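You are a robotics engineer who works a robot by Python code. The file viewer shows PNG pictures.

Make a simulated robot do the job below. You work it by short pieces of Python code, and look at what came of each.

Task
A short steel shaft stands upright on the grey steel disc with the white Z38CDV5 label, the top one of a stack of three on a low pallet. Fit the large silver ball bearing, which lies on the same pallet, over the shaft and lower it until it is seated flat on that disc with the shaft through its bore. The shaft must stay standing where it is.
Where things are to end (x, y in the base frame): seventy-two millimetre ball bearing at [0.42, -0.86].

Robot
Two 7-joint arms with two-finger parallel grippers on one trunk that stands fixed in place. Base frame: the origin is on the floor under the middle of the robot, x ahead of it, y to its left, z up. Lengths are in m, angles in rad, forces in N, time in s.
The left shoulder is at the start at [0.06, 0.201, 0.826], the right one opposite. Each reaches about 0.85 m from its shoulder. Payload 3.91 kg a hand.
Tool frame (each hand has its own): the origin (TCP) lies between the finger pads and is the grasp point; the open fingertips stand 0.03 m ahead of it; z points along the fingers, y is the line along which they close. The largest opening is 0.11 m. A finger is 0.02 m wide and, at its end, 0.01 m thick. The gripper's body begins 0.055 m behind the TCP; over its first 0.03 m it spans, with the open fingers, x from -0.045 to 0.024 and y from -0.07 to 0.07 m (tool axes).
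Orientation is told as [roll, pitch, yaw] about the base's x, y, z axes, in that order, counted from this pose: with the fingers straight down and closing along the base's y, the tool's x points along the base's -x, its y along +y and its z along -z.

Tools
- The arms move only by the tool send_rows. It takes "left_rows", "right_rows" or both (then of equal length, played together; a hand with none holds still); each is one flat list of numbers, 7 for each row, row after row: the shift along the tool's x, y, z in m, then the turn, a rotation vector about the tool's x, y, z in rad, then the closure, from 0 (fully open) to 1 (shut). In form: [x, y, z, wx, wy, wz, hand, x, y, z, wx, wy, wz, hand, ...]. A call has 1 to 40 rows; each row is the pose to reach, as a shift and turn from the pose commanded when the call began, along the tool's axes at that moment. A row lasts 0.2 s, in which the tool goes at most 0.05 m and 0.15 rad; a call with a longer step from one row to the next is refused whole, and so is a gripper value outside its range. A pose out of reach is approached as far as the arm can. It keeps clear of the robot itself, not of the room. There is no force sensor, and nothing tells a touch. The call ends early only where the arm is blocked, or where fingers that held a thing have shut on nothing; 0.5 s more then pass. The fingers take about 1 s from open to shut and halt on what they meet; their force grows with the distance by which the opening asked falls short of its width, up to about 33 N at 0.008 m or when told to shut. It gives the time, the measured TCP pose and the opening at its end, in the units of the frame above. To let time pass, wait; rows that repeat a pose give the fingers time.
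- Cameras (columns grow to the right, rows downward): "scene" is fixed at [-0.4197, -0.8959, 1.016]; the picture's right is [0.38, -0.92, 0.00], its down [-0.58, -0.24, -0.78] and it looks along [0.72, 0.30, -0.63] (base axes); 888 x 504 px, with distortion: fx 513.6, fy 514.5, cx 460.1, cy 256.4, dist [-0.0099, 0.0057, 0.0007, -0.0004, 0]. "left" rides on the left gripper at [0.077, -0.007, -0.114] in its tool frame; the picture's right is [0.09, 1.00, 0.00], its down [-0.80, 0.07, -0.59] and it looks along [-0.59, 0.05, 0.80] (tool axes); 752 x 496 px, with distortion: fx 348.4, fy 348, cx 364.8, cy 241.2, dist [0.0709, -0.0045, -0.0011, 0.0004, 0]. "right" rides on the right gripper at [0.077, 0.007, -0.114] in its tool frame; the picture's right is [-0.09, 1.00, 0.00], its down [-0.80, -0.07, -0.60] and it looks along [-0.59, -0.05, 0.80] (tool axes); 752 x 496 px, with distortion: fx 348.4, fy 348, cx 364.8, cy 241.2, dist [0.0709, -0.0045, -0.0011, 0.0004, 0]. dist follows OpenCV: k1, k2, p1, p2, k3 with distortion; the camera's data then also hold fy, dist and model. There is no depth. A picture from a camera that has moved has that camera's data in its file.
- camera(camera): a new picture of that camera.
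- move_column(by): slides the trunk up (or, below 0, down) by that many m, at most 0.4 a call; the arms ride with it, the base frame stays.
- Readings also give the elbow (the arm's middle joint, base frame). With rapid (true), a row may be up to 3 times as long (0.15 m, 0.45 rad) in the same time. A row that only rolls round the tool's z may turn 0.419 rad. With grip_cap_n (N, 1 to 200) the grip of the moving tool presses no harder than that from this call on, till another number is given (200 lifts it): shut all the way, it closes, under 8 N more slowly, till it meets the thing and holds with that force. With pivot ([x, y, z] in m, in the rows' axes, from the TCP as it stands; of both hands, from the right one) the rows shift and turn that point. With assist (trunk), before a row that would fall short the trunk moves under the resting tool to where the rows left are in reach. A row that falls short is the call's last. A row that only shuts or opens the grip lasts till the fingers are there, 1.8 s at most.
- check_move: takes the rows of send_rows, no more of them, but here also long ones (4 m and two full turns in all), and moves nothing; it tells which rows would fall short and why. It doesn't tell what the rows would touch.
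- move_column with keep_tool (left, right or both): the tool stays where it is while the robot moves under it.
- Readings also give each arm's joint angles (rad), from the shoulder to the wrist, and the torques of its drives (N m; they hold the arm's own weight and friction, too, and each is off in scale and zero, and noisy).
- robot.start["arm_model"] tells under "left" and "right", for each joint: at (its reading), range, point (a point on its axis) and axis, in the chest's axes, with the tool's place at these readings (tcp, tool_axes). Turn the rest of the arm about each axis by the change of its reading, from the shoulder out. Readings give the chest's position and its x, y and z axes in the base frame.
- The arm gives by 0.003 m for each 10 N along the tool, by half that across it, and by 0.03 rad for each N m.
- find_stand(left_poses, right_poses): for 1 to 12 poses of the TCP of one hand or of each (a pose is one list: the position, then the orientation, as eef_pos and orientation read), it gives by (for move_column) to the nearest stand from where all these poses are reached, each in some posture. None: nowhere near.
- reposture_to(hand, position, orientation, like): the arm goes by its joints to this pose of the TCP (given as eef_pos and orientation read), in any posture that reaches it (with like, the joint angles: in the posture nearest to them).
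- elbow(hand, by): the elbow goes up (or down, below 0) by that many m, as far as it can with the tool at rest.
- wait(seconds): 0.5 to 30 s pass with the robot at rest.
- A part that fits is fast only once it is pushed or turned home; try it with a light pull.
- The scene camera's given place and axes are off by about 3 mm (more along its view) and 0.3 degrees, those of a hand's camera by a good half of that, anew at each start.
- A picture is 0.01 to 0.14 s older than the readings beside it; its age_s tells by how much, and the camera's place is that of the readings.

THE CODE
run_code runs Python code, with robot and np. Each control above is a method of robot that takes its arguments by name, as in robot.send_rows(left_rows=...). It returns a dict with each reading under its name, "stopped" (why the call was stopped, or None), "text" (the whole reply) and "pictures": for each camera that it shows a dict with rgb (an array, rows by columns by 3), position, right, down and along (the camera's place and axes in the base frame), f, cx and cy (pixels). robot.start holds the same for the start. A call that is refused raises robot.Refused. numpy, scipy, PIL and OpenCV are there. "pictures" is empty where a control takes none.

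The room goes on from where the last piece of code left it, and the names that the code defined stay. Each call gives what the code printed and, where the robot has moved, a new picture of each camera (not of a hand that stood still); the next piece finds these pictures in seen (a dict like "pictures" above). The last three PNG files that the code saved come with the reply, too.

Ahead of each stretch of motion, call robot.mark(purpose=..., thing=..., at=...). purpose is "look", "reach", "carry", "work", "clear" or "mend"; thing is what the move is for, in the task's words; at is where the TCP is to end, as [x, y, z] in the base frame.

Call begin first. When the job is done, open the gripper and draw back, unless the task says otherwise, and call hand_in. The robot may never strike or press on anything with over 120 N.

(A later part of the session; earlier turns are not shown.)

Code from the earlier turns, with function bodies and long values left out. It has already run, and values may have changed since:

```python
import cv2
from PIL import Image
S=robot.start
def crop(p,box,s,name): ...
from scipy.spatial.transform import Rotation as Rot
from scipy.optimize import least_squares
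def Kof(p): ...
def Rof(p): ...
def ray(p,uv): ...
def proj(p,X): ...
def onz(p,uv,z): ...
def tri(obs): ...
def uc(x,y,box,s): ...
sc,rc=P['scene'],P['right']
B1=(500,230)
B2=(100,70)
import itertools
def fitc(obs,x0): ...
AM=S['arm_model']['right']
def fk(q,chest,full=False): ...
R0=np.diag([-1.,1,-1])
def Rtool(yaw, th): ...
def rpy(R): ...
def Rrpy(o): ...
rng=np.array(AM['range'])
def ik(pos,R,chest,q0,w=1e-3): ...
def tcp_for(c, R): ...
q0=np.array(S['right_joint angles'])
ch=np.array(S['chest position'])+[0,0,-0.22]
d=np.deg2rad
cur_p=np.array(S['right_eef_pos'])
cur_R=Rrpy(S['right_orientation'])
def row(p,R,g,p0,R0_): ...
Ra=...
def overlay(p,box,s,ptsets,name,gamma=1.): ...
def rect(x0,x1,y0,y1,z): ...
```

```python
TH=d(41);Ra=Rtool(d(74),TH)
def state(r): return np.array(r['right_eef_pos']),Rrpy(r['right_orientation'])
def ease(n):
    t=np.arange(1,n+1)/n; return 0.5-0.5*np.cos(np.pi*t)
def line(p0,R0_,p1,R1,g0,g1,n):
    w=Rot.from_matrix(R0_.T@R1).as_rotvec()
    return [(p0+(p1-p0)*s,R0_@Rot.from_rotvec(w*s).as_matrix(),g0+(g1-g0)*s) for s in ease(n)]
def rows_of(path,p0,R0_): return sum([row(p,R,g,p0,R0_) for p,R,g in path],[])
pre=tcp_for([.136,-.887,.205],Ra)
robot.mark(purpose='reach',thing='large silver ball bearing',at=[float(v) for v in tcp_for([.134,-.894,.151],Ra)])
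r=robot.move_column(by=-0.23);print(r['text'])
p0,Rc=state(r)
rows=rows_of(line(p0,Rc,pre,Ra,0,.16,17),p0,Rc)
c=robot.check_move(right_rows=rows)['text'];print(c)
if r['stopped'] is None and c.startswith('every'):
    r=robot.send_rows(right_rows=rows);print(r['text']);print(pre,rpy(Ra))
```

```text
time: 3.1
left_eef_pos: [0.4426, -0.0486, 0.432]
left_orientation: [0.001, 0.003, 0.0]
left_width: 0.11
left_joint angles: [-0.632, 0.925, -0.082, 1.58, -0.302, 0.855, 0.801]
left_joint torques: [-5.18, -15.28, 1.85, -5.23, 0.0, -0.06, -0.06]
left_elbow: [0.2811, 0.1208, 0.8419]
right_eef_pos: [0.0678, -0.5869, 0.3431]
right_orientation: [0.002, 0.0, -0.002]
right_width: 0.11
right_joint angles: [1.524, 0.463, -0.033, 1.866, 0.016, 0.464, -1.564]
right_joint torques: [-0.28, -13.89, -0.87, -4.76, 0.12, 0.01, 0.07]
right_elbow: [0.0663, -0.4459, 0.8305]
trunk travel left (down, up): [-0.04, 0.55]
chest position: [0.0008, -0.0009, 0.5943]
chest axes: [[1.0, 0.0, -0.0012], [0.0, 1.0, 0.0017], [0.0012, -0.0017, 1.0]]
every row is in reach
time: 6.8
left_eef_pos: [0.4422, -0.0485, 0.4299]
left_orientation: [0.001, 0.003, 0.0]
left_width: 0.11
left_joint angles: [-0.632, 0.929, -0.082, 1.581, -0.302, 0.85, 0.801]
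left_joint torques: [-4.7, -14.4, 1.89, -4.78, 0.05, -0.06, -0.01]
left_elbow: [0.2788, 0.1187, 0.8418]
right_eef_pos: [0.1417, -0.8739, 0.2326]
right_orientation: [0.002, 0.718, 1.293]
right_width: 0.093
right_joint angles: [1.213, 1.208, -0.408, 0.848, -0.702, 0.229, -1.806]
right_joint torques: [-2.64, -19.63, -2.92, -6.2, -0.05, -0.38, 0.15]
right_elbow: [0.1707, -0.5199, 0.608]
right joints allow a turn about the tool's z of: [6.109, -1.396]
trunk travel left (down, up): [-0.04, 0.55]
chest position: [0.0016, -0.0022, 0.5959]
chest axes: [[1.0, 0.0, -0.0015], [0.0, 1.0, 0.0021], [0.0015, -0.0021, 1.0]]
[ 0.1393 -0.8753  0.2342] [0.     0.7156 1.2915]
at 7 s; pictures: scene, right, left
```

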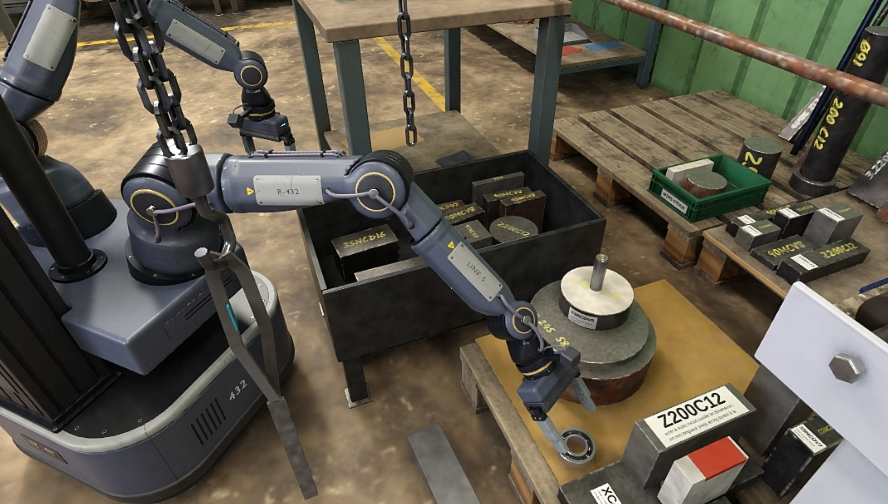

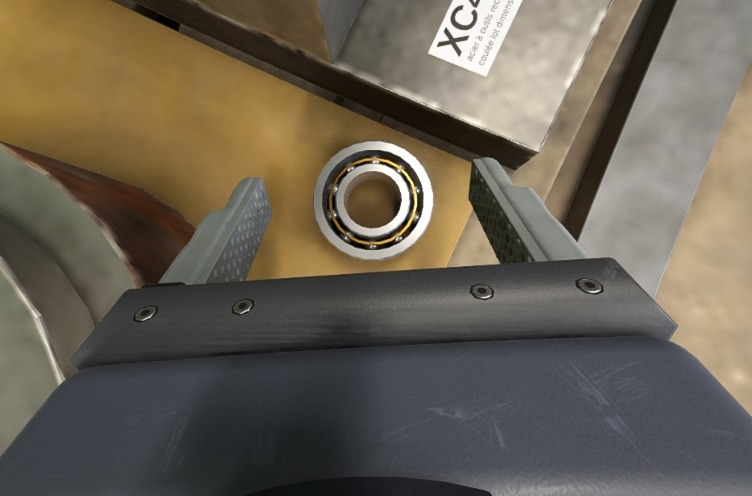

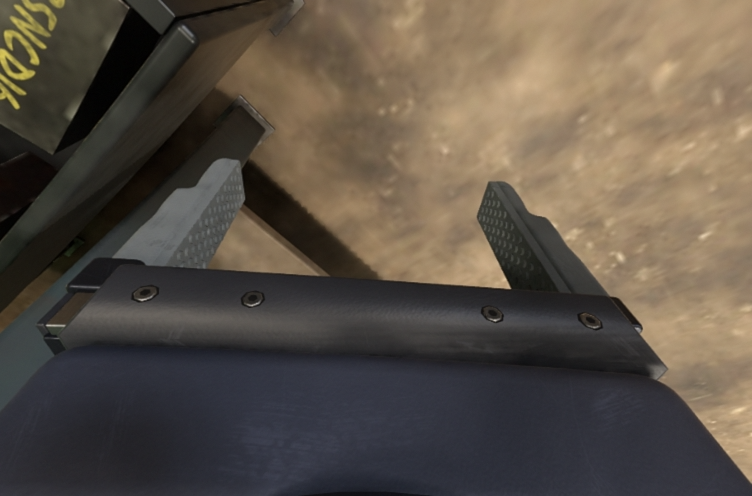

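```python
h1=seen['right'];s1=seen['scene'];r1=r
from scipy.ndimage import map_coordinates,gaussian_filter
def circ(c,rad,n=120,a0=0,a1=2*np.pi,R=np.eye(3)):
    a=np.linspace(a0,a1,n,endpoint=False);return np.array(c)+rad*np.c_[np.cos(a),np.sin(a),0*a]@R.T
def edges(p,c,rad,w,sign,chan=2,n=120,a0=0,a1=2*np.pi):
    g=gaussian_filter(p['rgb'][...,chan].astype(float),.6);rs=np.linspace(rad-w,rad+w,61)
    U=np.array([proj(p,circ(c,x,n,a0,a1)) for x in rs])
    I=map_coordinates(g,[U[...,1],U[...,0]],order=3);G=np.gradient(I,axis=0);G=sign*G if sign else abs(G)
    k=G.argmax(0);return U[k,np.arange(n)],G.max(0)
def fit_known(p,uv,x0,rad=None,z=None):
    def res(x):
        zz=x[2] if z is None else z; rr=rad if z is None else x[2]
        X=onz(p,uv,zz);return np.hypot(X[:,0]-x[0],X[:,1]-x[1])-rr
    f=least_squares(res,x0,loss='soft_l1',f_scale=.0002);return f.x,np.median(abs(f.fun))
c=onz(h1,(374,200),.167);print(c)
uv,_=edges(h1,c,.036,.003,-1);cb,e=fit_known(h1,uv,c,rad=.036);print(cb,e)
uv2,_=edges(h1,cb,.016,.003,1);print(fit_known(h1,uv2,[cb[0],cb[1],.016],z=cb[2]))
print(tri([(h1,proj(h1,cb)[0]),(sc,uc(304,860,B1,4))]),tri([(h1,proj(h1,cb)[0]),(rc,uc(224,204,B2,4))]))
p1,R1=state(r1)
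overlay(h1,(230,110,520,290),4,[circ(cb,.036),circ(cb,.0175),circ(cb-[0,0,.017],.0175)]+[p1+rect(-.01,.01,s*.0465,s*.0565,.03)@R1.T for s in (1,-1)],'a.png')
crop(h1,(305,130,445,270),7,'b.png')
```

```text
[ 0.1312 -0.897   0.167 ]
[ 0.132  -0.8986  0.1635] 0.00010782056945957477
(array([ 0.1321, -0.8987,  0.0174]), np.float64(4.6590531914282585e-05))
(array([ 0.1319, -0.8957,  0.1715]), [np.float64(0.0012623424172617185), np.float64(0.0012623424172618055)]) (array([ 0.1333, -0.8976,  0.1628]), [np.float64(0.0017482286403973212), np.float64(0.0017482286403973026)])
at 7 s; pictures: a.png, b.png
```

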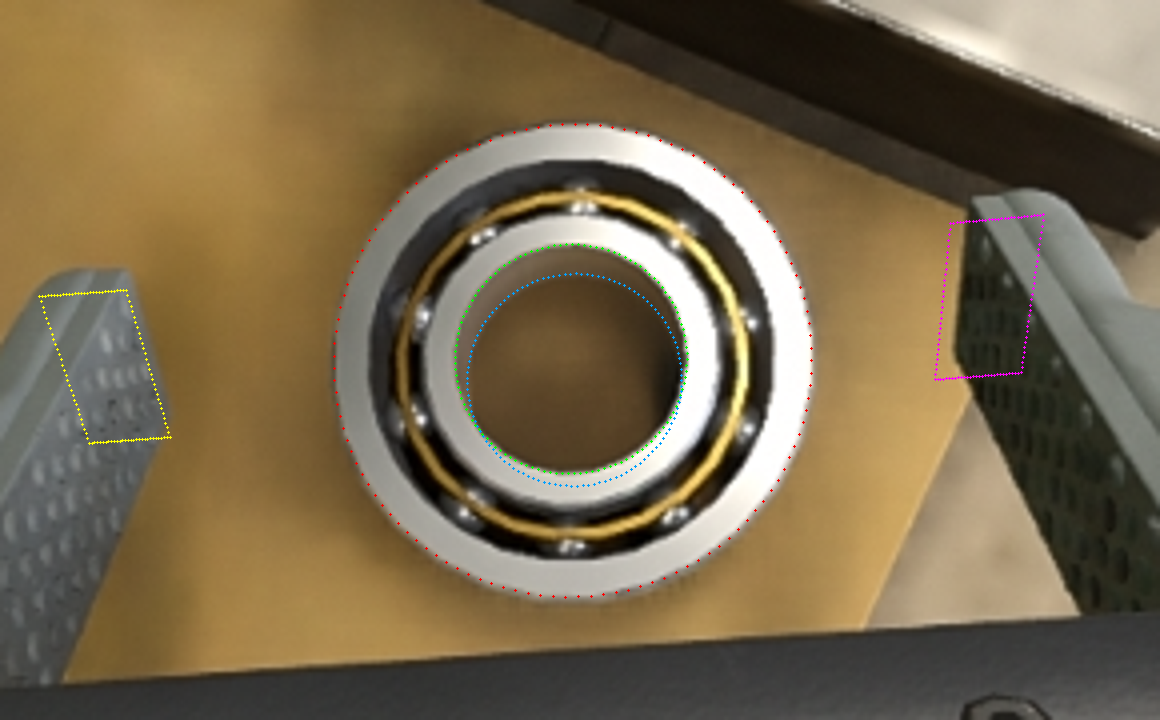

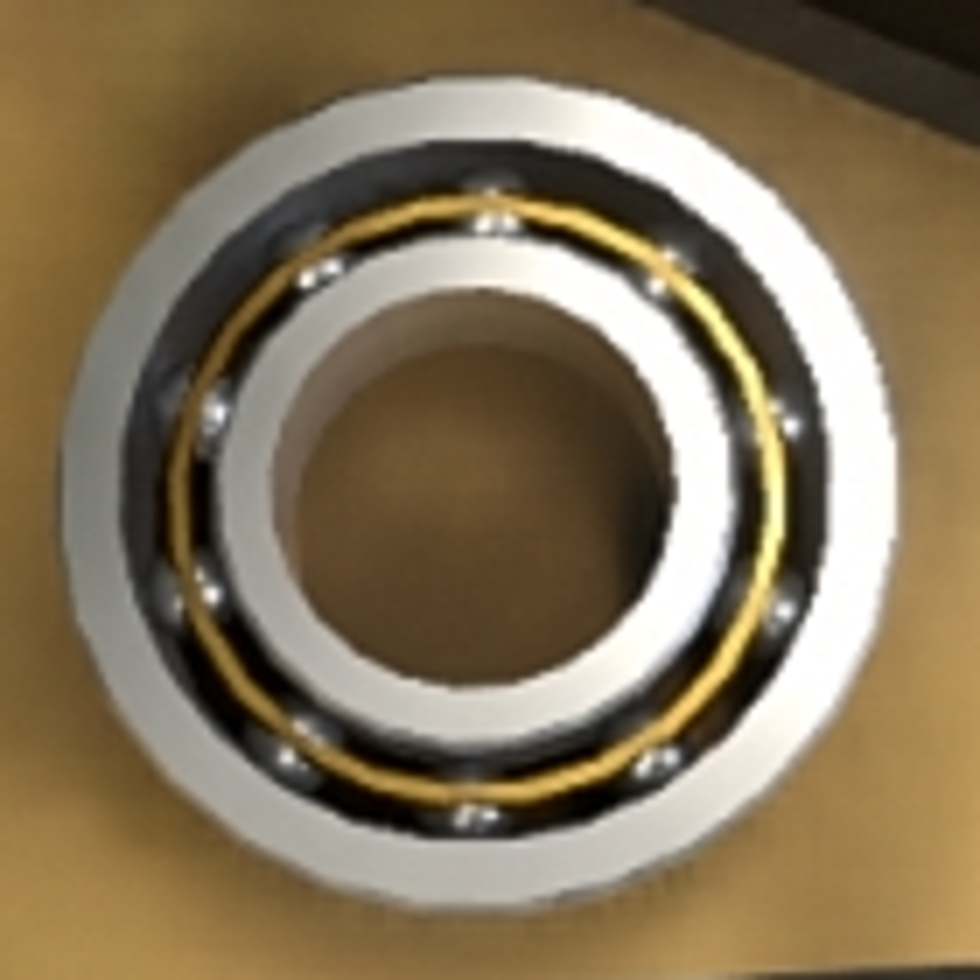

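```python
def strip(items,s,name,gamma=1.):
    ims=[np.array(Image.fromarray((255*(p['rgb']/255.)**gamma).astype(np.uint8)).crop(b).resize(((b[2]-b[0])*s,(b[3]-b[1])*s),Image.BICUBIC)) for p,b in items]
    Image.fromarray(np.hstack(ims)).save(name)
strip([(rc,(210,165,270,235)),(rc,(475,145,535,215))],10,'a.png',.7)
strip([(h1,(230,165,290,235)),(h1,(455,145,515,215))],10,'b.png',.7)
print(r1['right_width'],S['right_width'])
for p,(pp,RR),w in [(rc,(cur_p,cur_R),.11),(h1,(p1,R1),r1['right_width'])]:
    print(RR.T@(p['position']-pp)); print(proj(p,pp+np.array([[x,s*w/2,.03] for s in(-1,1) for x in (.01,-.01)])@RR.T))
```

```text
0.093 0.11
[ 0.0762  0.0064 -0.1145]
[[241.5325 177.5766]
 [254.0361 215.201 ]
 [489.7687 157.6718]
 [483.9857 198.1527]]
[ 0.0792  0.0069 -0.1151]
[[261.0716 182.0702]
 [272.0293 218.8644]
 [467.1684 165.3477]
 [463.2707 204.4563]]
at 7 s; pictures: a.png, b.png
```

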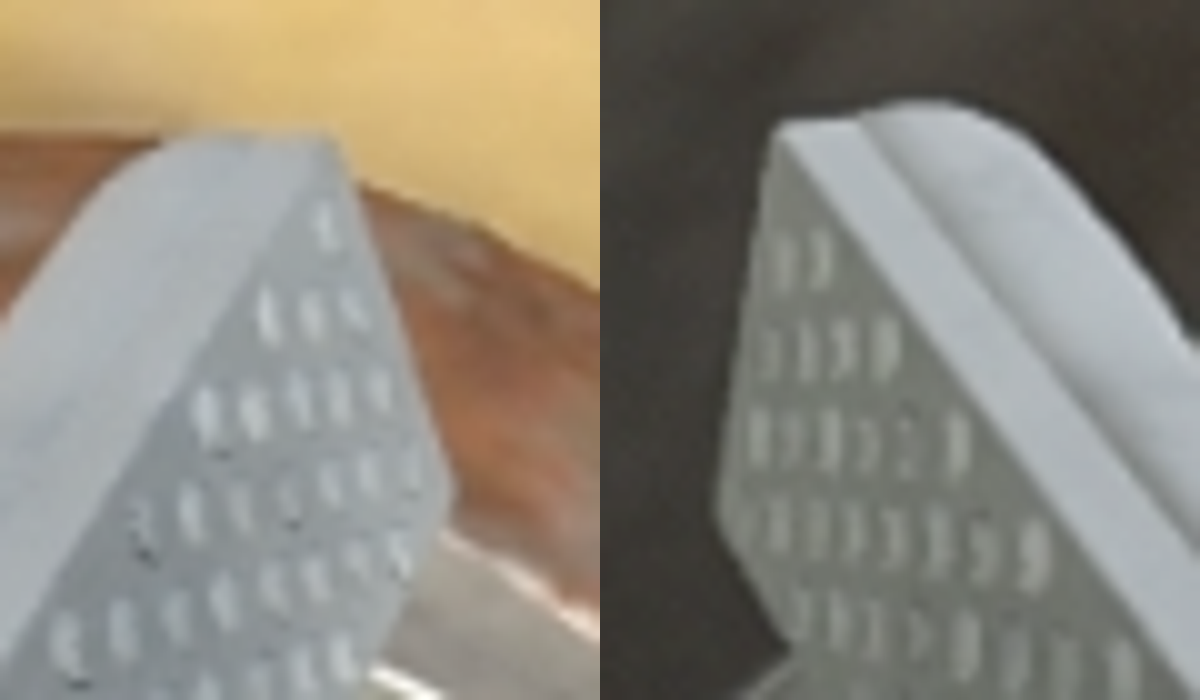

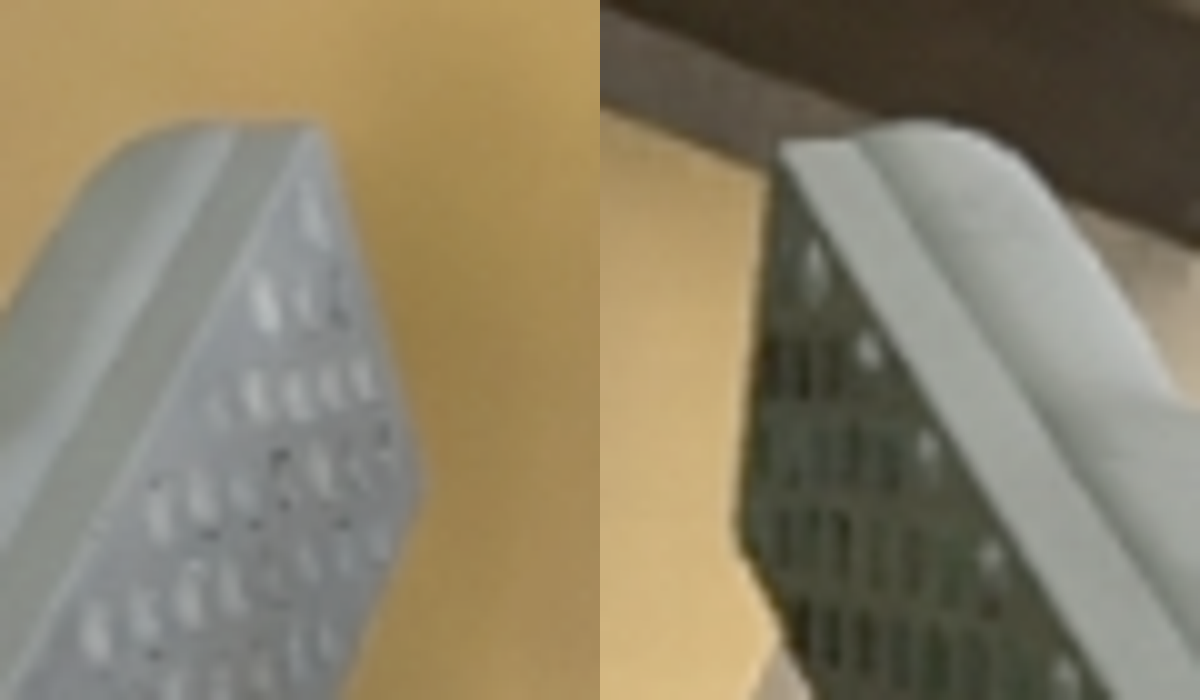

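```python
rr=robot.camera(camera='right');print(rr['text'])
h1b=rr['pictures']['right'];print(h1b['position'],h1['position'],h1b['along'],h1['along'])
Rtc=cur_R.T@Rof(rc);ttc=cur_R.T@(rc['position']-cur_p)
def tool_from_cam(p):
    R=Rof(p)@Rtc.T;return p['position']-R@ttc,R
pt,Rt=tool_from_cam(h1b);print(pt,rpy(Rt),pre)
```

```text
taken
[ 0.1397 -0.8566  0.3714] [ 0.1397 -0.8566  0.3714] [ 0.0243 -0.0936 -0.9954] [ 0.0243 -0.0936 -0.9954]
[ 0.1406 -0.8756  0.235 ] [0.0021 0.7183 1.291 ] [ 0.1393 -0.8753  0.2342]
at 7 s; pictures: none, as the robot has not moved
```

```python
ttc=ttc-np.array([0,0.0007,0])
pt,Rt=tool_from_cam(h1b)
gp=tcp_for([cb[0],cb[1],0.150],Rt);print(pt,gp)
robot.mark(purpose='reach',thing='large silver ball bearing',at=[float(v) for v in gp])
rows=rows_of(line(pt,Rt,gp,Rt,.16,.16,6),pt,Rt)
c=robot.check_move(right_rows=rows)['text'];print(c)
def brief(r): print({k:r[k] for k in ['stopped','time','right_eef_pos','right_orientation','right_width','right_joint angles','right_joint torques','chest position']})
if c.startswith('every'):
    r=robot.send_rows(right_rows=rows);brief(r)
```

```text
[ 0.14   -0.8754  0.235 ] [ 0.1354 -0.8869  0.1792]
every row is in reach
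{'stopped': None, 'time': 8.4, 'right_eef_pos': [0.1396, -0.8899, 0.1947], 'right_orientation': [-0.067, 0.736, 1.256], 'right_width': 0.093, 'right_joint angles': [1.293, 1.361, -0.34, 0.627, -0.691, 0.23, -1.838], 'right_joint torques': [0.78, -1.15, -0.73, 1.68, -0.1, 1.85, -0.76], 'chest position': [0.0003, 0.0008, 0.5951]}
at 8 s; pictures: scene, right
```

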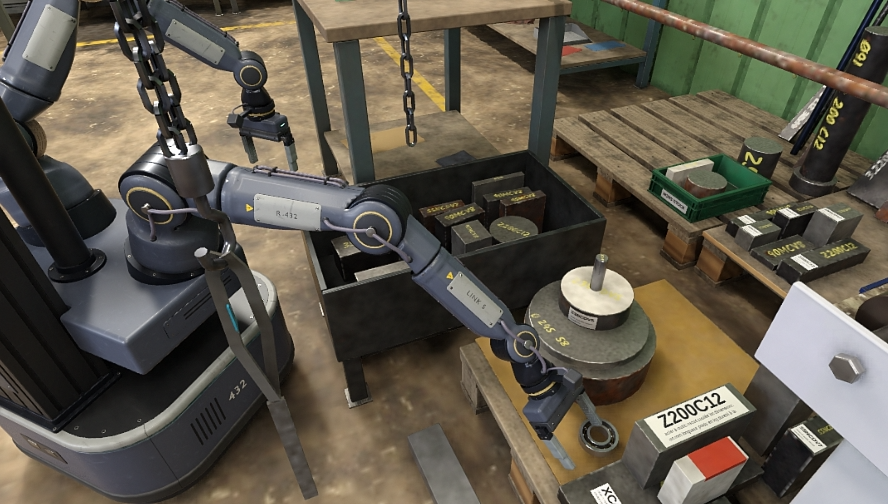

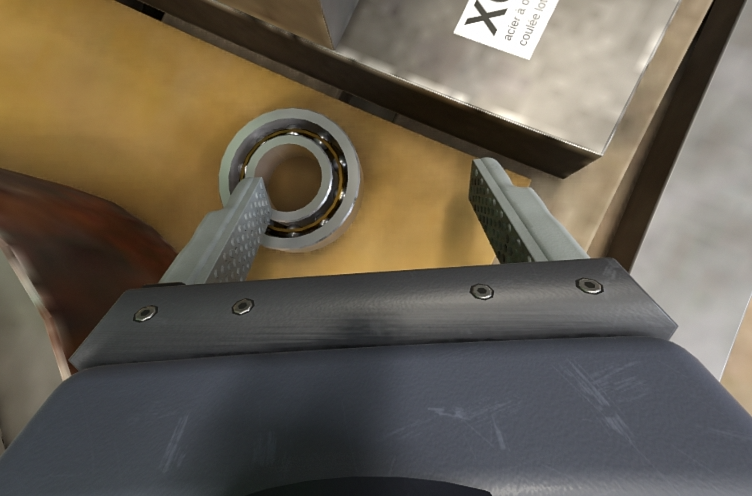

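```python
h2=seen['right'];s2=seen['scene'];r2=r
h2b=robot.camera(camera='right')['pictures']['right']
print(tool_from_cam(h2)[0],tool_from_cam(h2b)[0])
for h in (h2,h2b):
    c=onz(h,(290,178),.164)
    uv,_=edges(h,c,.036,.003,-1,a0=d(100),a1=d(385));cb2,e=fit_known(h,uv,c,rad=.036);print(c,cb2,e)
print(onz(s2,(599,435),.167))
overlay(h2b,(180,80,420,280),4,[circ(cb2,.036),circ(cb2,.0175)],'a.png')
crop(s2,(510,350,660,490),6,'b.png')
# neighbours as seen from the hand
for h,pts in [(h1,[((538,149),.172),((333,63),.172)]),(h2,[((602,154),.172),((333,50),.172)])]:
    print([onz(h,uv,z) for uv,z in pts])
print(onz(h2,np.array([(165,238),(130,212),(90,194),(40,177)]),.147))
```

```text
[ 0.1382 -0.8916  0.1964] [ 0.1382 -0.8916  0.1964]
[ 0.1687 -0.933   0.164 ] [ 0.1692 -0.9328  0.166 ] 0.00016992255541760717
[ 0.1687 -0.933   0.164 ] [ 0.1693 -0.9328  0.1658] 0.00018547420091476544
[ 0.17   -0.9302  0.167 ]
[array([ 0.0359, -0.8908,  0.172 ]), array([ 0.1265, -0.9813,  0.172 ])]
[array([ 0.0347, -0.8896,  0.172 ]), array([ 0.1269, -0.982 ,  0.172 ])]
[[ 0.2501 -0.9318  0.147 ]
 [ 0.2652 -0.953   0.147 ]
 [ 0.2843 -0.971   0.147 ]
 [ 0.3093 -0.9906  0.147 ]]
at 8 s; pictures: a.png, b.png
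```

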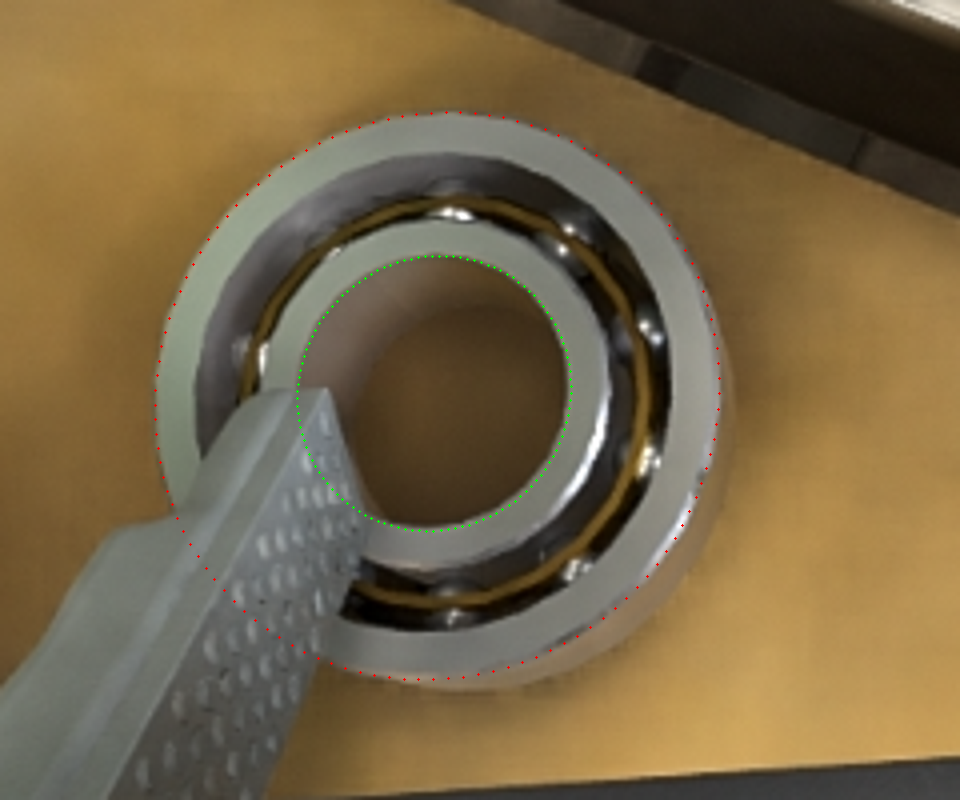

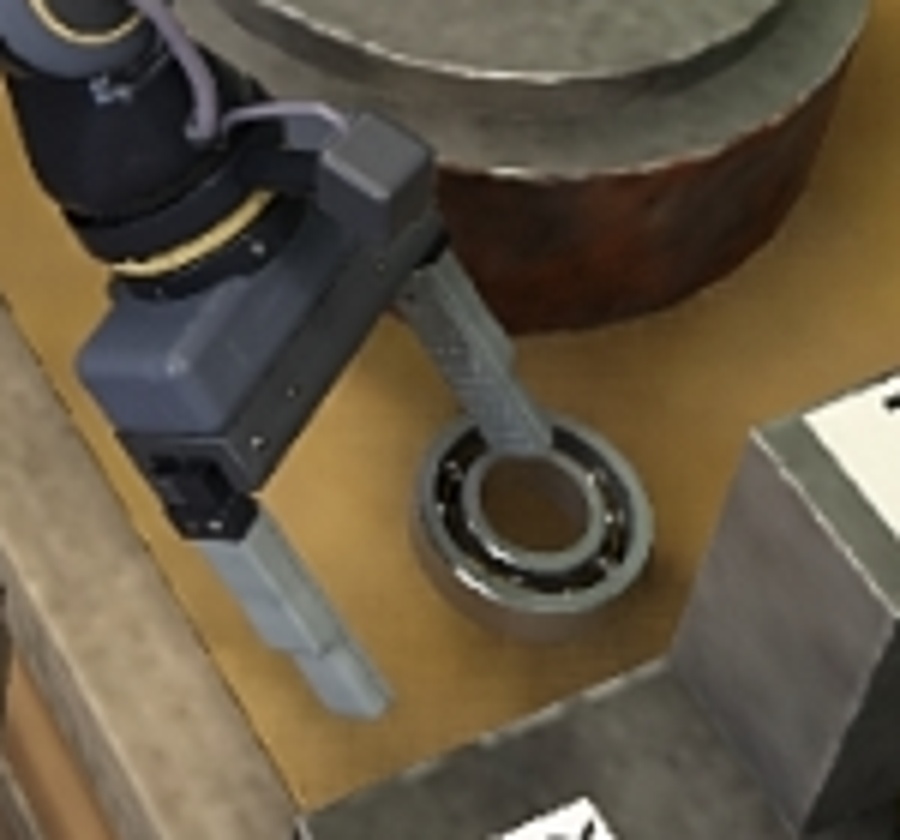

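```python
pn,Rn=tool_from_cam(h2b)
print('touching corner',[pn+Rn@np.array([-.01,y,.03]) for y in(-.0465,-.0565)])
def boxpts(x0,x1,y0,y1,z0,z1,n=6): return np.array(list(itertools.product(np.linspace(x0,x1,n),np.linspace(y0,y1,n),np.linspace(z0,z1,n*2))))
def handpts(w):
    L=[boxpts(-.01,.01,s*w/2,s*(w/2+.011),.01,.03) for s in(1,-1)]+[boxpts(-.011,.011,s*w/2,s*(w/2+.015),-.055,.01) for s in(1,-1)]+[boxpts(-.02,.02,s*w/2,s*(w/2+.015),-.075,-.055) for s in(1,-1)]
    L+=[boxpts(-.045,.024,-.058,.058,-.105,-.055),boxpts(.06,.10,-.013,.027,-.14,-.10)]+[circ([0,0,z],.048,24) for z in np.linspace(-.25,-.1,12)]
    return np.vstack(L)
def clear(p,R,w):
    X=p+handpts(w)@R.T
    def cyl(c,r_,zt): return np.min(np.hypot(np.maximum(np.hypot(X[:,0]-c[0],X[:,1]-c[1])-r_,0),np.maximum(X[:,2]-zt,0)))
    def blk(c,zt):
        u=(X[:,:2]-c)@np.array([.707,-.707]);v=(X[:,:2]-c)@np.array([.707,.707])
        return np.min(np.sqrt(np.maximum(-u,0)**2+np.maximum(v,0)**2+np.maximum(X[:,2]-zt,0)**2))
    return np.array([cyl((.365,-.862),.134,.236),cyl((.372,-.855),.123,.258),blk((.038,-.889),.176),blk((.128,-.979),.291)])
chn=np.array(r2['chest position']);qn=np.array(r2['right_joint angles'])
for th in [41,44,47,50]:
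  for yw in [80,86,92]:
    R=Rtool(d(yw),d(th));p=tcp_for([cb2[0],cb2[1],.150],R)
    q,e=ik(p,R,chn,qn);q2,e2=ik(p,R,chn-[0,0,.035],qn)
    print(th,yw,clear(p,R,.093),q[3:],round(e,4),q2[3],robot.check_move(right_rows=row(p+[0,0,.04],R,.16,gp,Rt)+row(p,R,.16,gp,Rt))['text'][:100])
```

```text
touching corner [array([ 0.1809, -0.9168,  0.17  ]), array([ 0.1905, -0.9195,  0.1705])]
41 80 [0.     0.0051 0.0165 0.04  ] [ 0.0849 -0.5085  0.4953 -2.3405] 0.0089 0.23062533167397836 right hand would fall short: row 2 (row 2: joint 4 at its end (1 is at the shoulder); short by 0.011
41 86 [0.     0.0132 0.0127 0.0349] [ 0.0849 -0.4554  0.4465 -2.5531] 0.0045 0.3341324126720619 every row is in reach
41 92 [0.0026 0.0208 0.0095 0.0298] [ 0.0849 -0.3875  0.4121 -2.8049] 0.0018 0.38489385255908054 every row is in reach
44 80 [0.     0.0052 0.017  0.0407] [ 0.0849 -0.5599  0.4557 -2.2407] 0.0045 0.343376173405065 every row is in reach
44 86 [0.     0.0128 0.0132 0.0356] [ 0.1078 -0.5199  0.3855 -2.4471] 0.0001 0.42534549998161725 every row is in reach
44 92 [0.0026 0.0208 0.0099 0.0305] [ 0.2222 -0.5642  0.2873 -2.6281] 0.0 0.4693192959027524 every row is in reach
47 80 [0.     0.0048 0.0177 0.0414] [ 0.0849 -0.6188  0.4197 -2.1201] 0.0007 0.41674495059017097 every row is in reach
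47 86 [0.     0.0126 0.0138 0.0363] [ 0.2525 -0.671   0.2696 -2.186 ] 0.0 0.49090311620046695 every row is in reach
47 92 [0.0026 0.0208 0.0105 0.0313] [ 0.3234 -0.7198  0.1792 -2.3647] 0.0 0.532012887362697 every row is in reach
50 80 [0.     0.0041 0.0183 0.0421] [ 0.1937 -0.7249  0.3411 -1.8808] 0.0 0.4690427310010711 every row is in reach
50 86 [0.     0.0124 0.0144 0.0371] [ 0.3264 -0.7533  0.1881 -1.9041] 0.0 0.539769155630933 every row is in reach
50 92 [0.0026 0.0208 0.011  0.032 ] [ 0.387  -0.7997  0.0788 -2.0214] 0.0 0.5795868101887369 every row is in reach
at 8 s; pictures: scene
```

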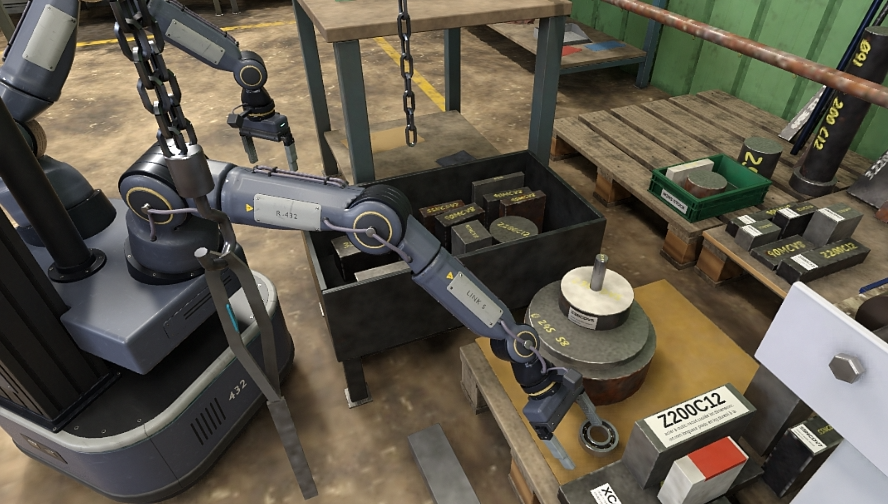

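```python
for h,c0,aa in [(h1,cb,(0,360)),(h2b,cb2,(95,350))]:
    for rad,sg,w in [(.0175,1,.0015),(.0302,1,.0015),(.036,-1,.0015)]:
        uv,g=edges(h,c0,rad,w,sg,a0=d(aa[0]),a1=d(aa[1]));print(rad,fit_known(h,uv,c0,rad=rad))
def Jt(q,X):
    T=np.eye(3);pts=fk(q,chn,True)[2];J=[]
    for i in range(7):
        a=np.array(AM['axis'][i]);ax=T@a;J.append(np.cross(ax,X-pts[i]));T=T@Rot.from_rotvec(a*(q[i]-AM['at'][i])).as_matrix()
    return np.array(J)
dt=np.array(r2['right_joint torques'])-np.array(r1['right_joint torques']);print(dt)
pf,Rf=fk(qn,chn);print(pf,rpy(Rf),rpy(Rn))
for nm,x in [('left tip',(-.01,-.051,.03)),('right tip',(-.01,.051,.03)),('body',(-.045,-.06,-.08))]:
    J=Jt(qn,pf+Rf@np.array(x));F=np.linalg.lstsq(-J,dt,rcond=None)[0];print(nm,F,dt+J@F)
print('now',clear(pn,Rn,.093),'rot',Rot.from_matrix(Rn@Rt.T).as_rotvec())
s2b=robot.camera(camera='scene')['pictures']['scene']
overlay(s2b,(490,320,660,490),6,[pn+rect(-.045,.024,-.058,.058,z)@Rn.T for z in (-.055,-.10)]+[pn+rect(-.01,.01,s*.0465,s*.0565,.03)@Rn.T for s in (1,-1)]+[circ(cb2,.036),circ((.365,-.862,.235),.134)],'a.png',0.7)
crop(s2b,(215,85,315,185),9,'b.png')
```

```text
0.0175 (array([ 0.132 , -0.8989,  0.1627]), np.float64(5.042945681957116e-05))
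0.0302 (array([ 0.1322, -0.8981,  0.1663]), np.float64(4.8736776148626884e-05))
0.036 (array([ 0.132 , -0.8986,  0.1635]), np.float64(9.669158025990554e-05))
0.0175 (array([ 0.1698, -0.9337,  0.1647]), np.float64(4.9246356567514415e-05))
0.0302 (array([ 0.1692, -0.9328,  0.1672]), np.float64(5.100208324564266e-05))
0.036 (array([ 0.1693, -0.9328,  0.166 ]), np.float64(0.00017434532075937328))
[ 3.42 18.48  2.19  7.88 -0.05  2.23 -0.91]
[ 0.1405 -0.8893  0.1943] [-0.0719  0.7382  1.2549] [-0.0701  0.7384  1.2521]
left tip [-0.0612 13.0303 33.404 ] [ 0.4139 -0.1171  1.1306 -0.1135  0.0571  0.2449 -0.2474]
right tip [ 4.3946  3.6823 28.5188] [-0.4948  0.6919 -0.4134 -0.7969 -1.5369  1.4275 -1.6577]
body [-0.4205  6.9647 33.2047] [ 0.8287 -0.1417  2.1779  0.0876  0.8607  0.3726  0.1211]
now [0.0197 0.0364 0.0172 0.0681] rot [-0.0351 -0.0455  0.0091]
at 8 s; pictures: a.png, b.png
```

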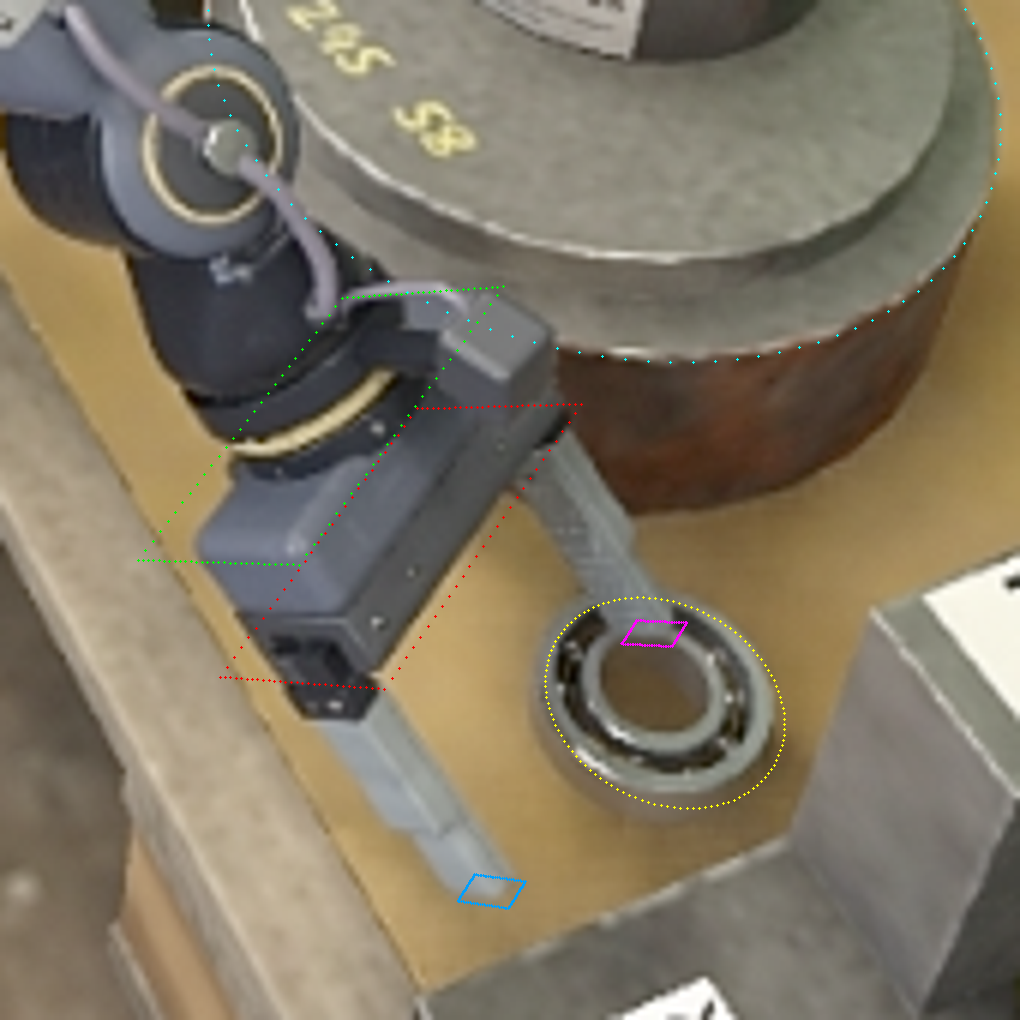

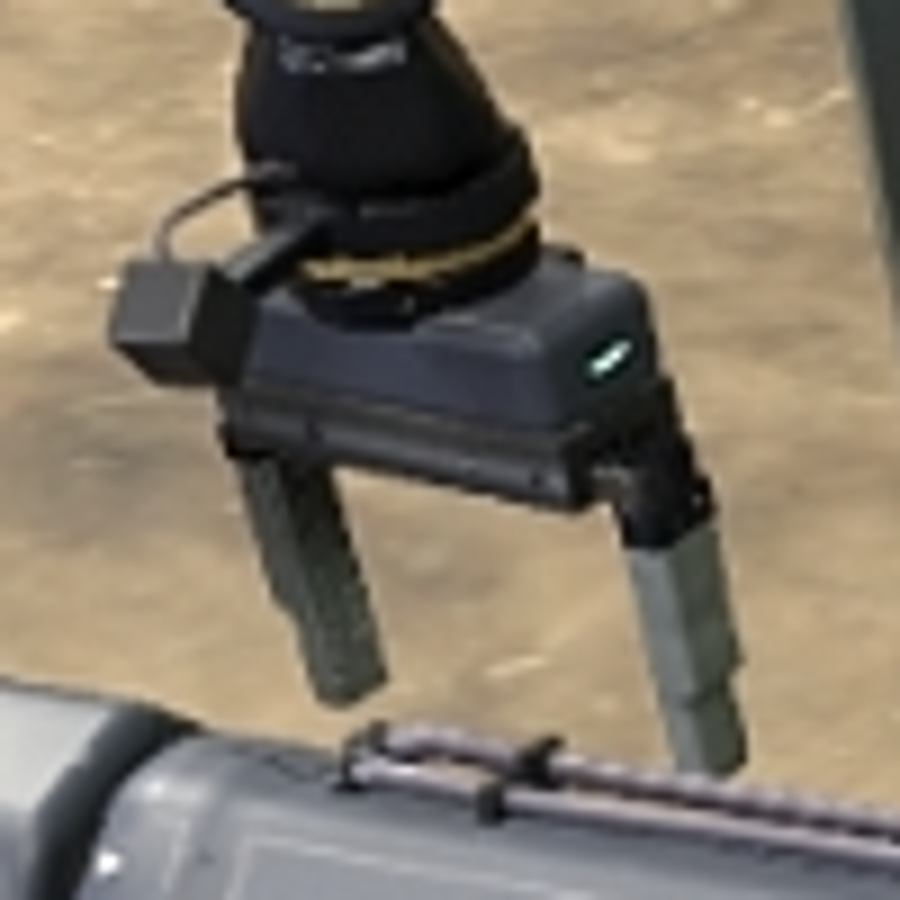

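```python
def handpts(w):
    L=[boxpts(-.01,.01,s*w/2,s*(w/2+.011),.01,.03) for s in(1,-1)]+[boxpts(-.011,.011,s*w/2,s*(w/2+.015),-.055,.01) for s in(1,-1)]+[boxpts(-.016,.016,s*w/2,s*(w/2+.015),-.075,-.055) for s in(1,-1)]
    L+=[boxpts(-.028,.025,-.055,.055,-.105,-.055),boxpts(-.045,0,-.03,.03,-.105,-.055),boxpts(.06,.10,-.013,.027,-.14,-.10)]+[circ([0,0,z],.048,24) for z in np.linspace(-.25,-.1,12)]
    return np.vstack(L)
for yw in [88,92,95,98]:
    R=Rtool(d(yw),d(46));print(yw,clear(tcp_for([cb2[0],cb2[1],.153],R),R,.088))
Rg=Rtool(d(94),d(46))
pre2=tcp_for([.1695,-.931,.190],Rg)
up=gp+[0,0,.038]
path=[(gp+[0,0,.012],Rt,.16),(gp+[0,0,.03],Rt,.16)]+line(up,Rt,pre2,Rg,.16,.2,7)
print([round(float(clear(p,R,.093).min()),3) for p,R,g in path])
rows=rows_of(path,gp,Rt)
c=robot.check_move(right_rows=rows+row(tcp_for([cb2[0],cb2[1],.15],Rg),Rg,.2,gp,Rt))['text'];print(c)
if c.startswith('every') and min(clear(p,R,.093).min() for p,R,g in path)>.008:
    robot.mark(purpose='mend',thing='large silver ball bearing',at=[float(v) for v in pre2])
    r=robot.send_rows(right_rows=rows);brief(r);print(pre2,rpy(Rg))
```

```text
88 [0.0002 0.018  0.0141 0.034 ]
92 [0.0051 0.0233 0.0121 0.0308]
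95 [0.0082 0.0268 0.0107 0.0285]
98 [0.0107 0.0296 0.0095 0.0261]
[0.019, 0.023, 0.025, 0.022, 0.018, 0.012, 0.008, 0.005, 0.004]
every row is in reach
at 8 s; pictures: scene
```

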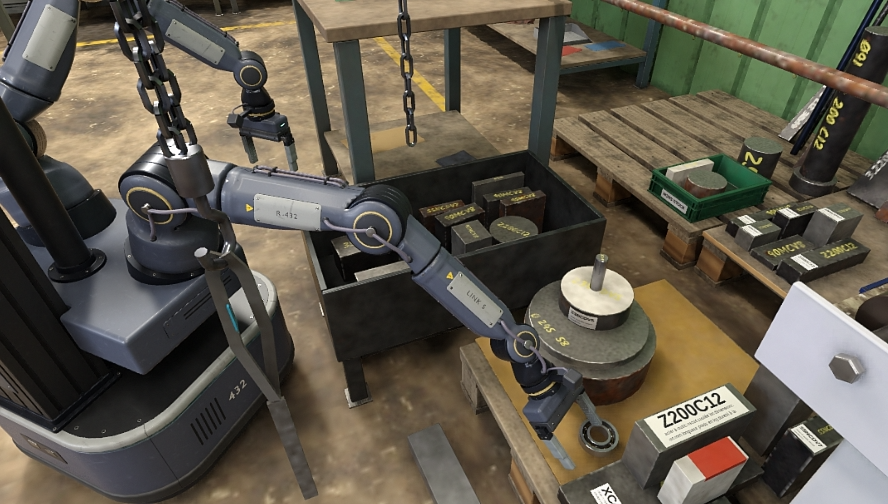

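```python
overlay(h2b,(0,130,260,430),4,[circ((.365,-.862,.148),.134,400),circ((.365,-.862,.234),.134,400),circ((.372,-.855,.255),.1225,400)],'a.png',.6)
overlay(h1,(0,110,260,410),4,[circ((.365,-.862,.147),.134,400),circ((.365,-.862,.233),.134,400),circ((.372,-.855,.254),.1225,400)],'b.png',.6)
for yw in [96,99,102]:
  for th in [44,46,48]:
    R=Rtool(d(yw),d(th));p=tcp_for([cb2[0],cb2[1],.153],R)
    print(yw,th,clear(p,R,.086),ik(p,R,chn,qn)[0],robot.check_move(right_rows=row(up,Rt,.2,gp,Rt)+row(p+[0,0,.04],R,.2,gp,Rt)+row(p-[0,0,.003],R,.2,gp,Rt)+row(p+[0,0,.15],R,.2,gp,Rt))['text'][:150])
```

```text
96 44 [0.0101 0.0288 0.0108 0.0272] [ 1.4546  1.5238  0.225   0.2774 -0.5965  0.2504 -2.7833] every row is in reach
96 46 [0.0101 0.0288 0.0111 0.0277] [ 1.4547  1.5048  0.183   0.3404 -0.7159  0.1778 -2.6221] every row is in reach
96 48 [0.0101 0.0288 0.0114 0.0282] [ 1.4394  1.4919  0.0765  0.3879 -0.824   0.1077 -2.4105] every row is in reach
99 44 [0.0124 0.0314 0.0097 0.0248] [ 1.4828  1.5259  0.3414  0.2813 -0.5845  0.2451 -2.9465] every row is in reach
99 46 [0.0124 0.0314 0.01   0.0252] [ 1.4917  1.5088  0.3298  0.3437 -0.7187  0.1729 -2.8003] every row is in reach
99 48 [0.0124 0.0314 0.0103 0.0258] [ 1.487   1.4956  0.2586  0.391  -0.8514  0.1031 -2.5986] every row is in reach
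102 44 [0.0142 0.0335 0.0087 0.0222] [ 1.5597  1.5727  0.9404  0.2823 -1.2048  0.303  -2.952 ] every row is in reach
102 46 [0.0142 0.0335 0.009  0.0227] [ 1.538   1.5267  0.5618  0.3382 -0.8317  0.1907 -2.9519] every row is in reach
102 48 [0.0142 0.0335 0.0092 0.0232] [ 1.3203  1.5467 -0.7963  0.3854 -1.4403 -0.2383 -1.0134] every row is in reach
at 8 s; pictures: scene, a.png, b.png
```

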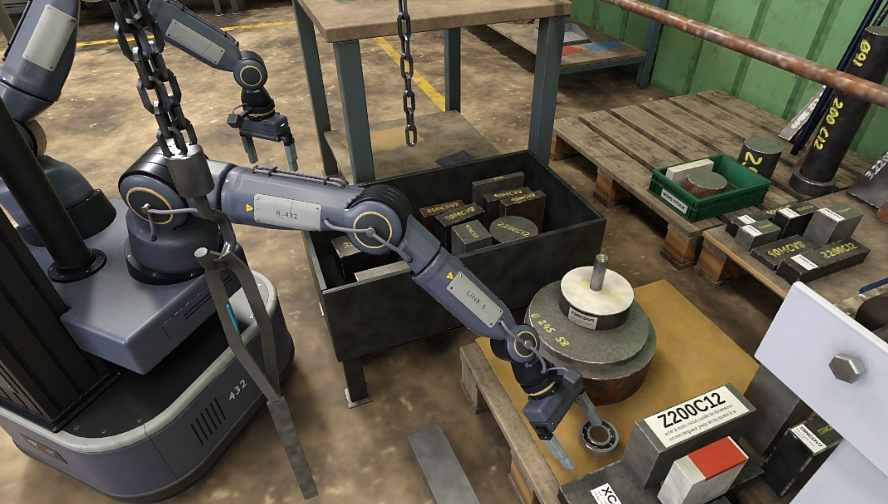

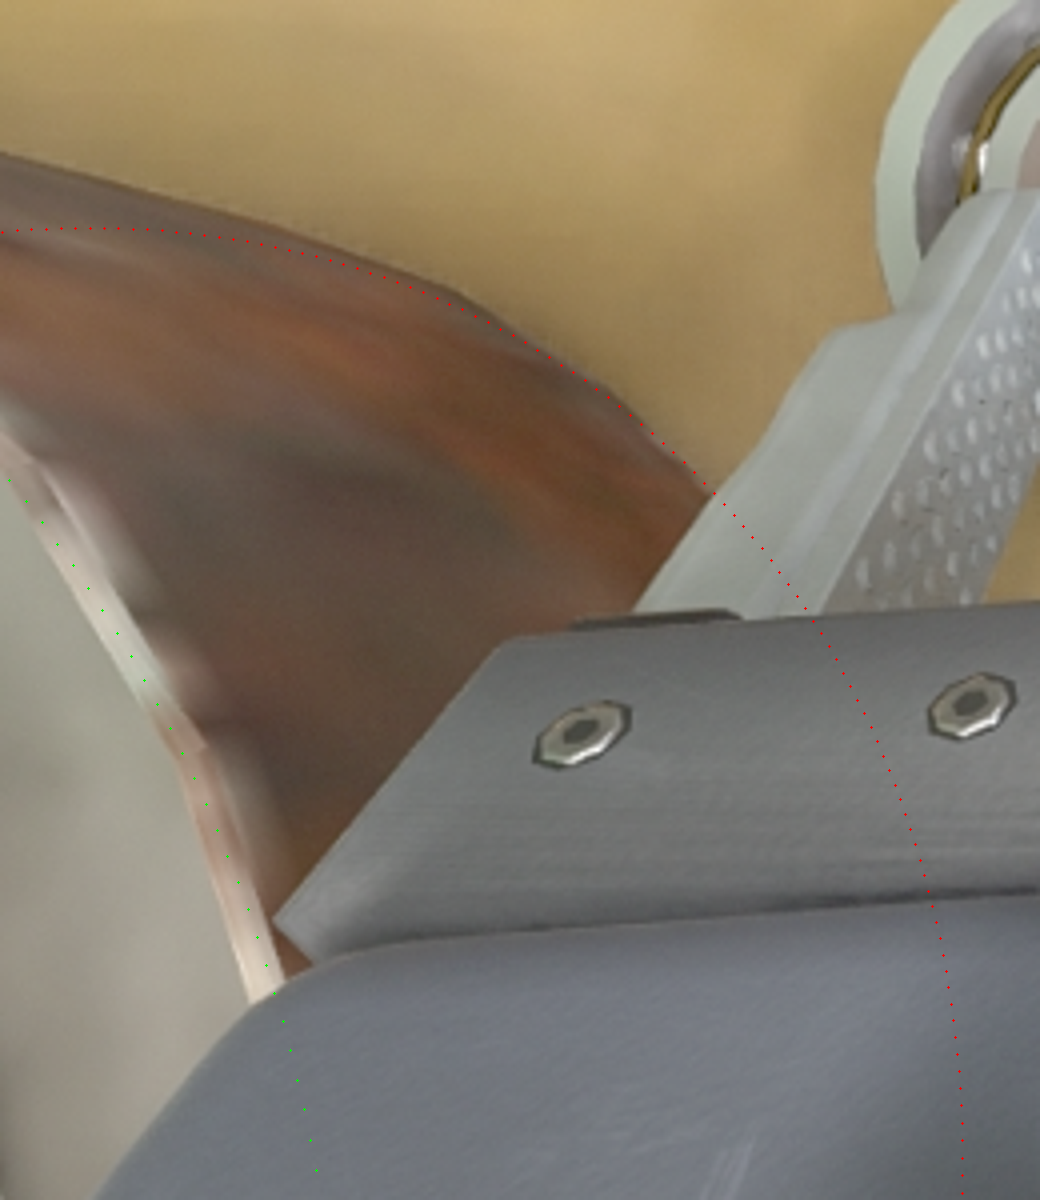

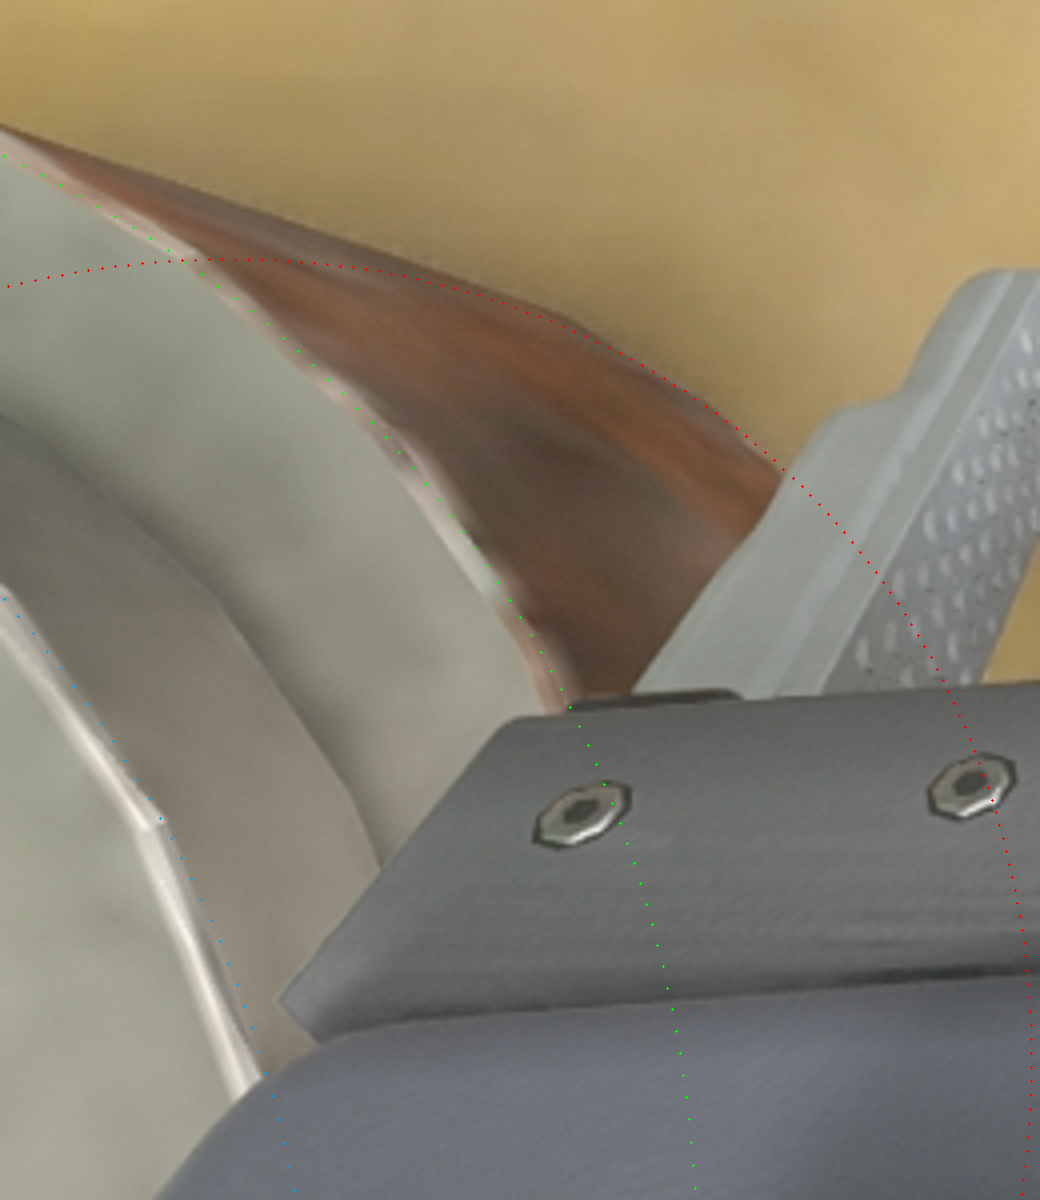

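```python
Rg=Rtool(d(97),d(46));G=.218
pre2=tcp_for([.1685,-.932,.190],Rg)
path=[(gp+[0,0,.012],Rt,.16),(gp+[0,0,.03],Rt,.16)]+[(p,R,G) for p,R,g in line(up,Rt,pre2,Rg,G,G,7)]
cl=[round(float(clear(p,R,.088).min()),3) for p,R,g in path];print(cl)
rows=rows_of(path,gp,Rt)
c=robot.check_move(right_rows=rows)['text'];print(c)
if c.startswith('every') and min(cl)>.008:
    robot.mark(purpose='mend',thing='large silver ball bearing',at=[float(v) for v in pre2])
    r=robot.send_rows(right_rows=rows);brief(r);print(pre2,rpy(Rg))
```

```text
[0.02, 0.026, 0.027, 0.025, 0.021, 0.017, 0.013, 0.011, 0.011]
every row is in reach
{'stopped': None, 'time': 11.3, 'right_eef_pos': [0.1672, -0.9158, 0.2179], 'right_orientation': [-0.004, 0.801, 1.691], 'right_width': 0.0858, 'right_joint angles': [1.456, 1.323, 0.094, 0.604, -0.878, 0.094, -2.375], 'right_joint torques': [-1.57, -20.74, -0.69, -6.95, 0.07, -0.86, 0.22], 'chest position': [-0.0001, -0.0029, 0.598]}
[ 0.1667 -0.9175  0.218 ] [0.     0.8029 1.693 ]
at 11 s; pictures: scene, right
```

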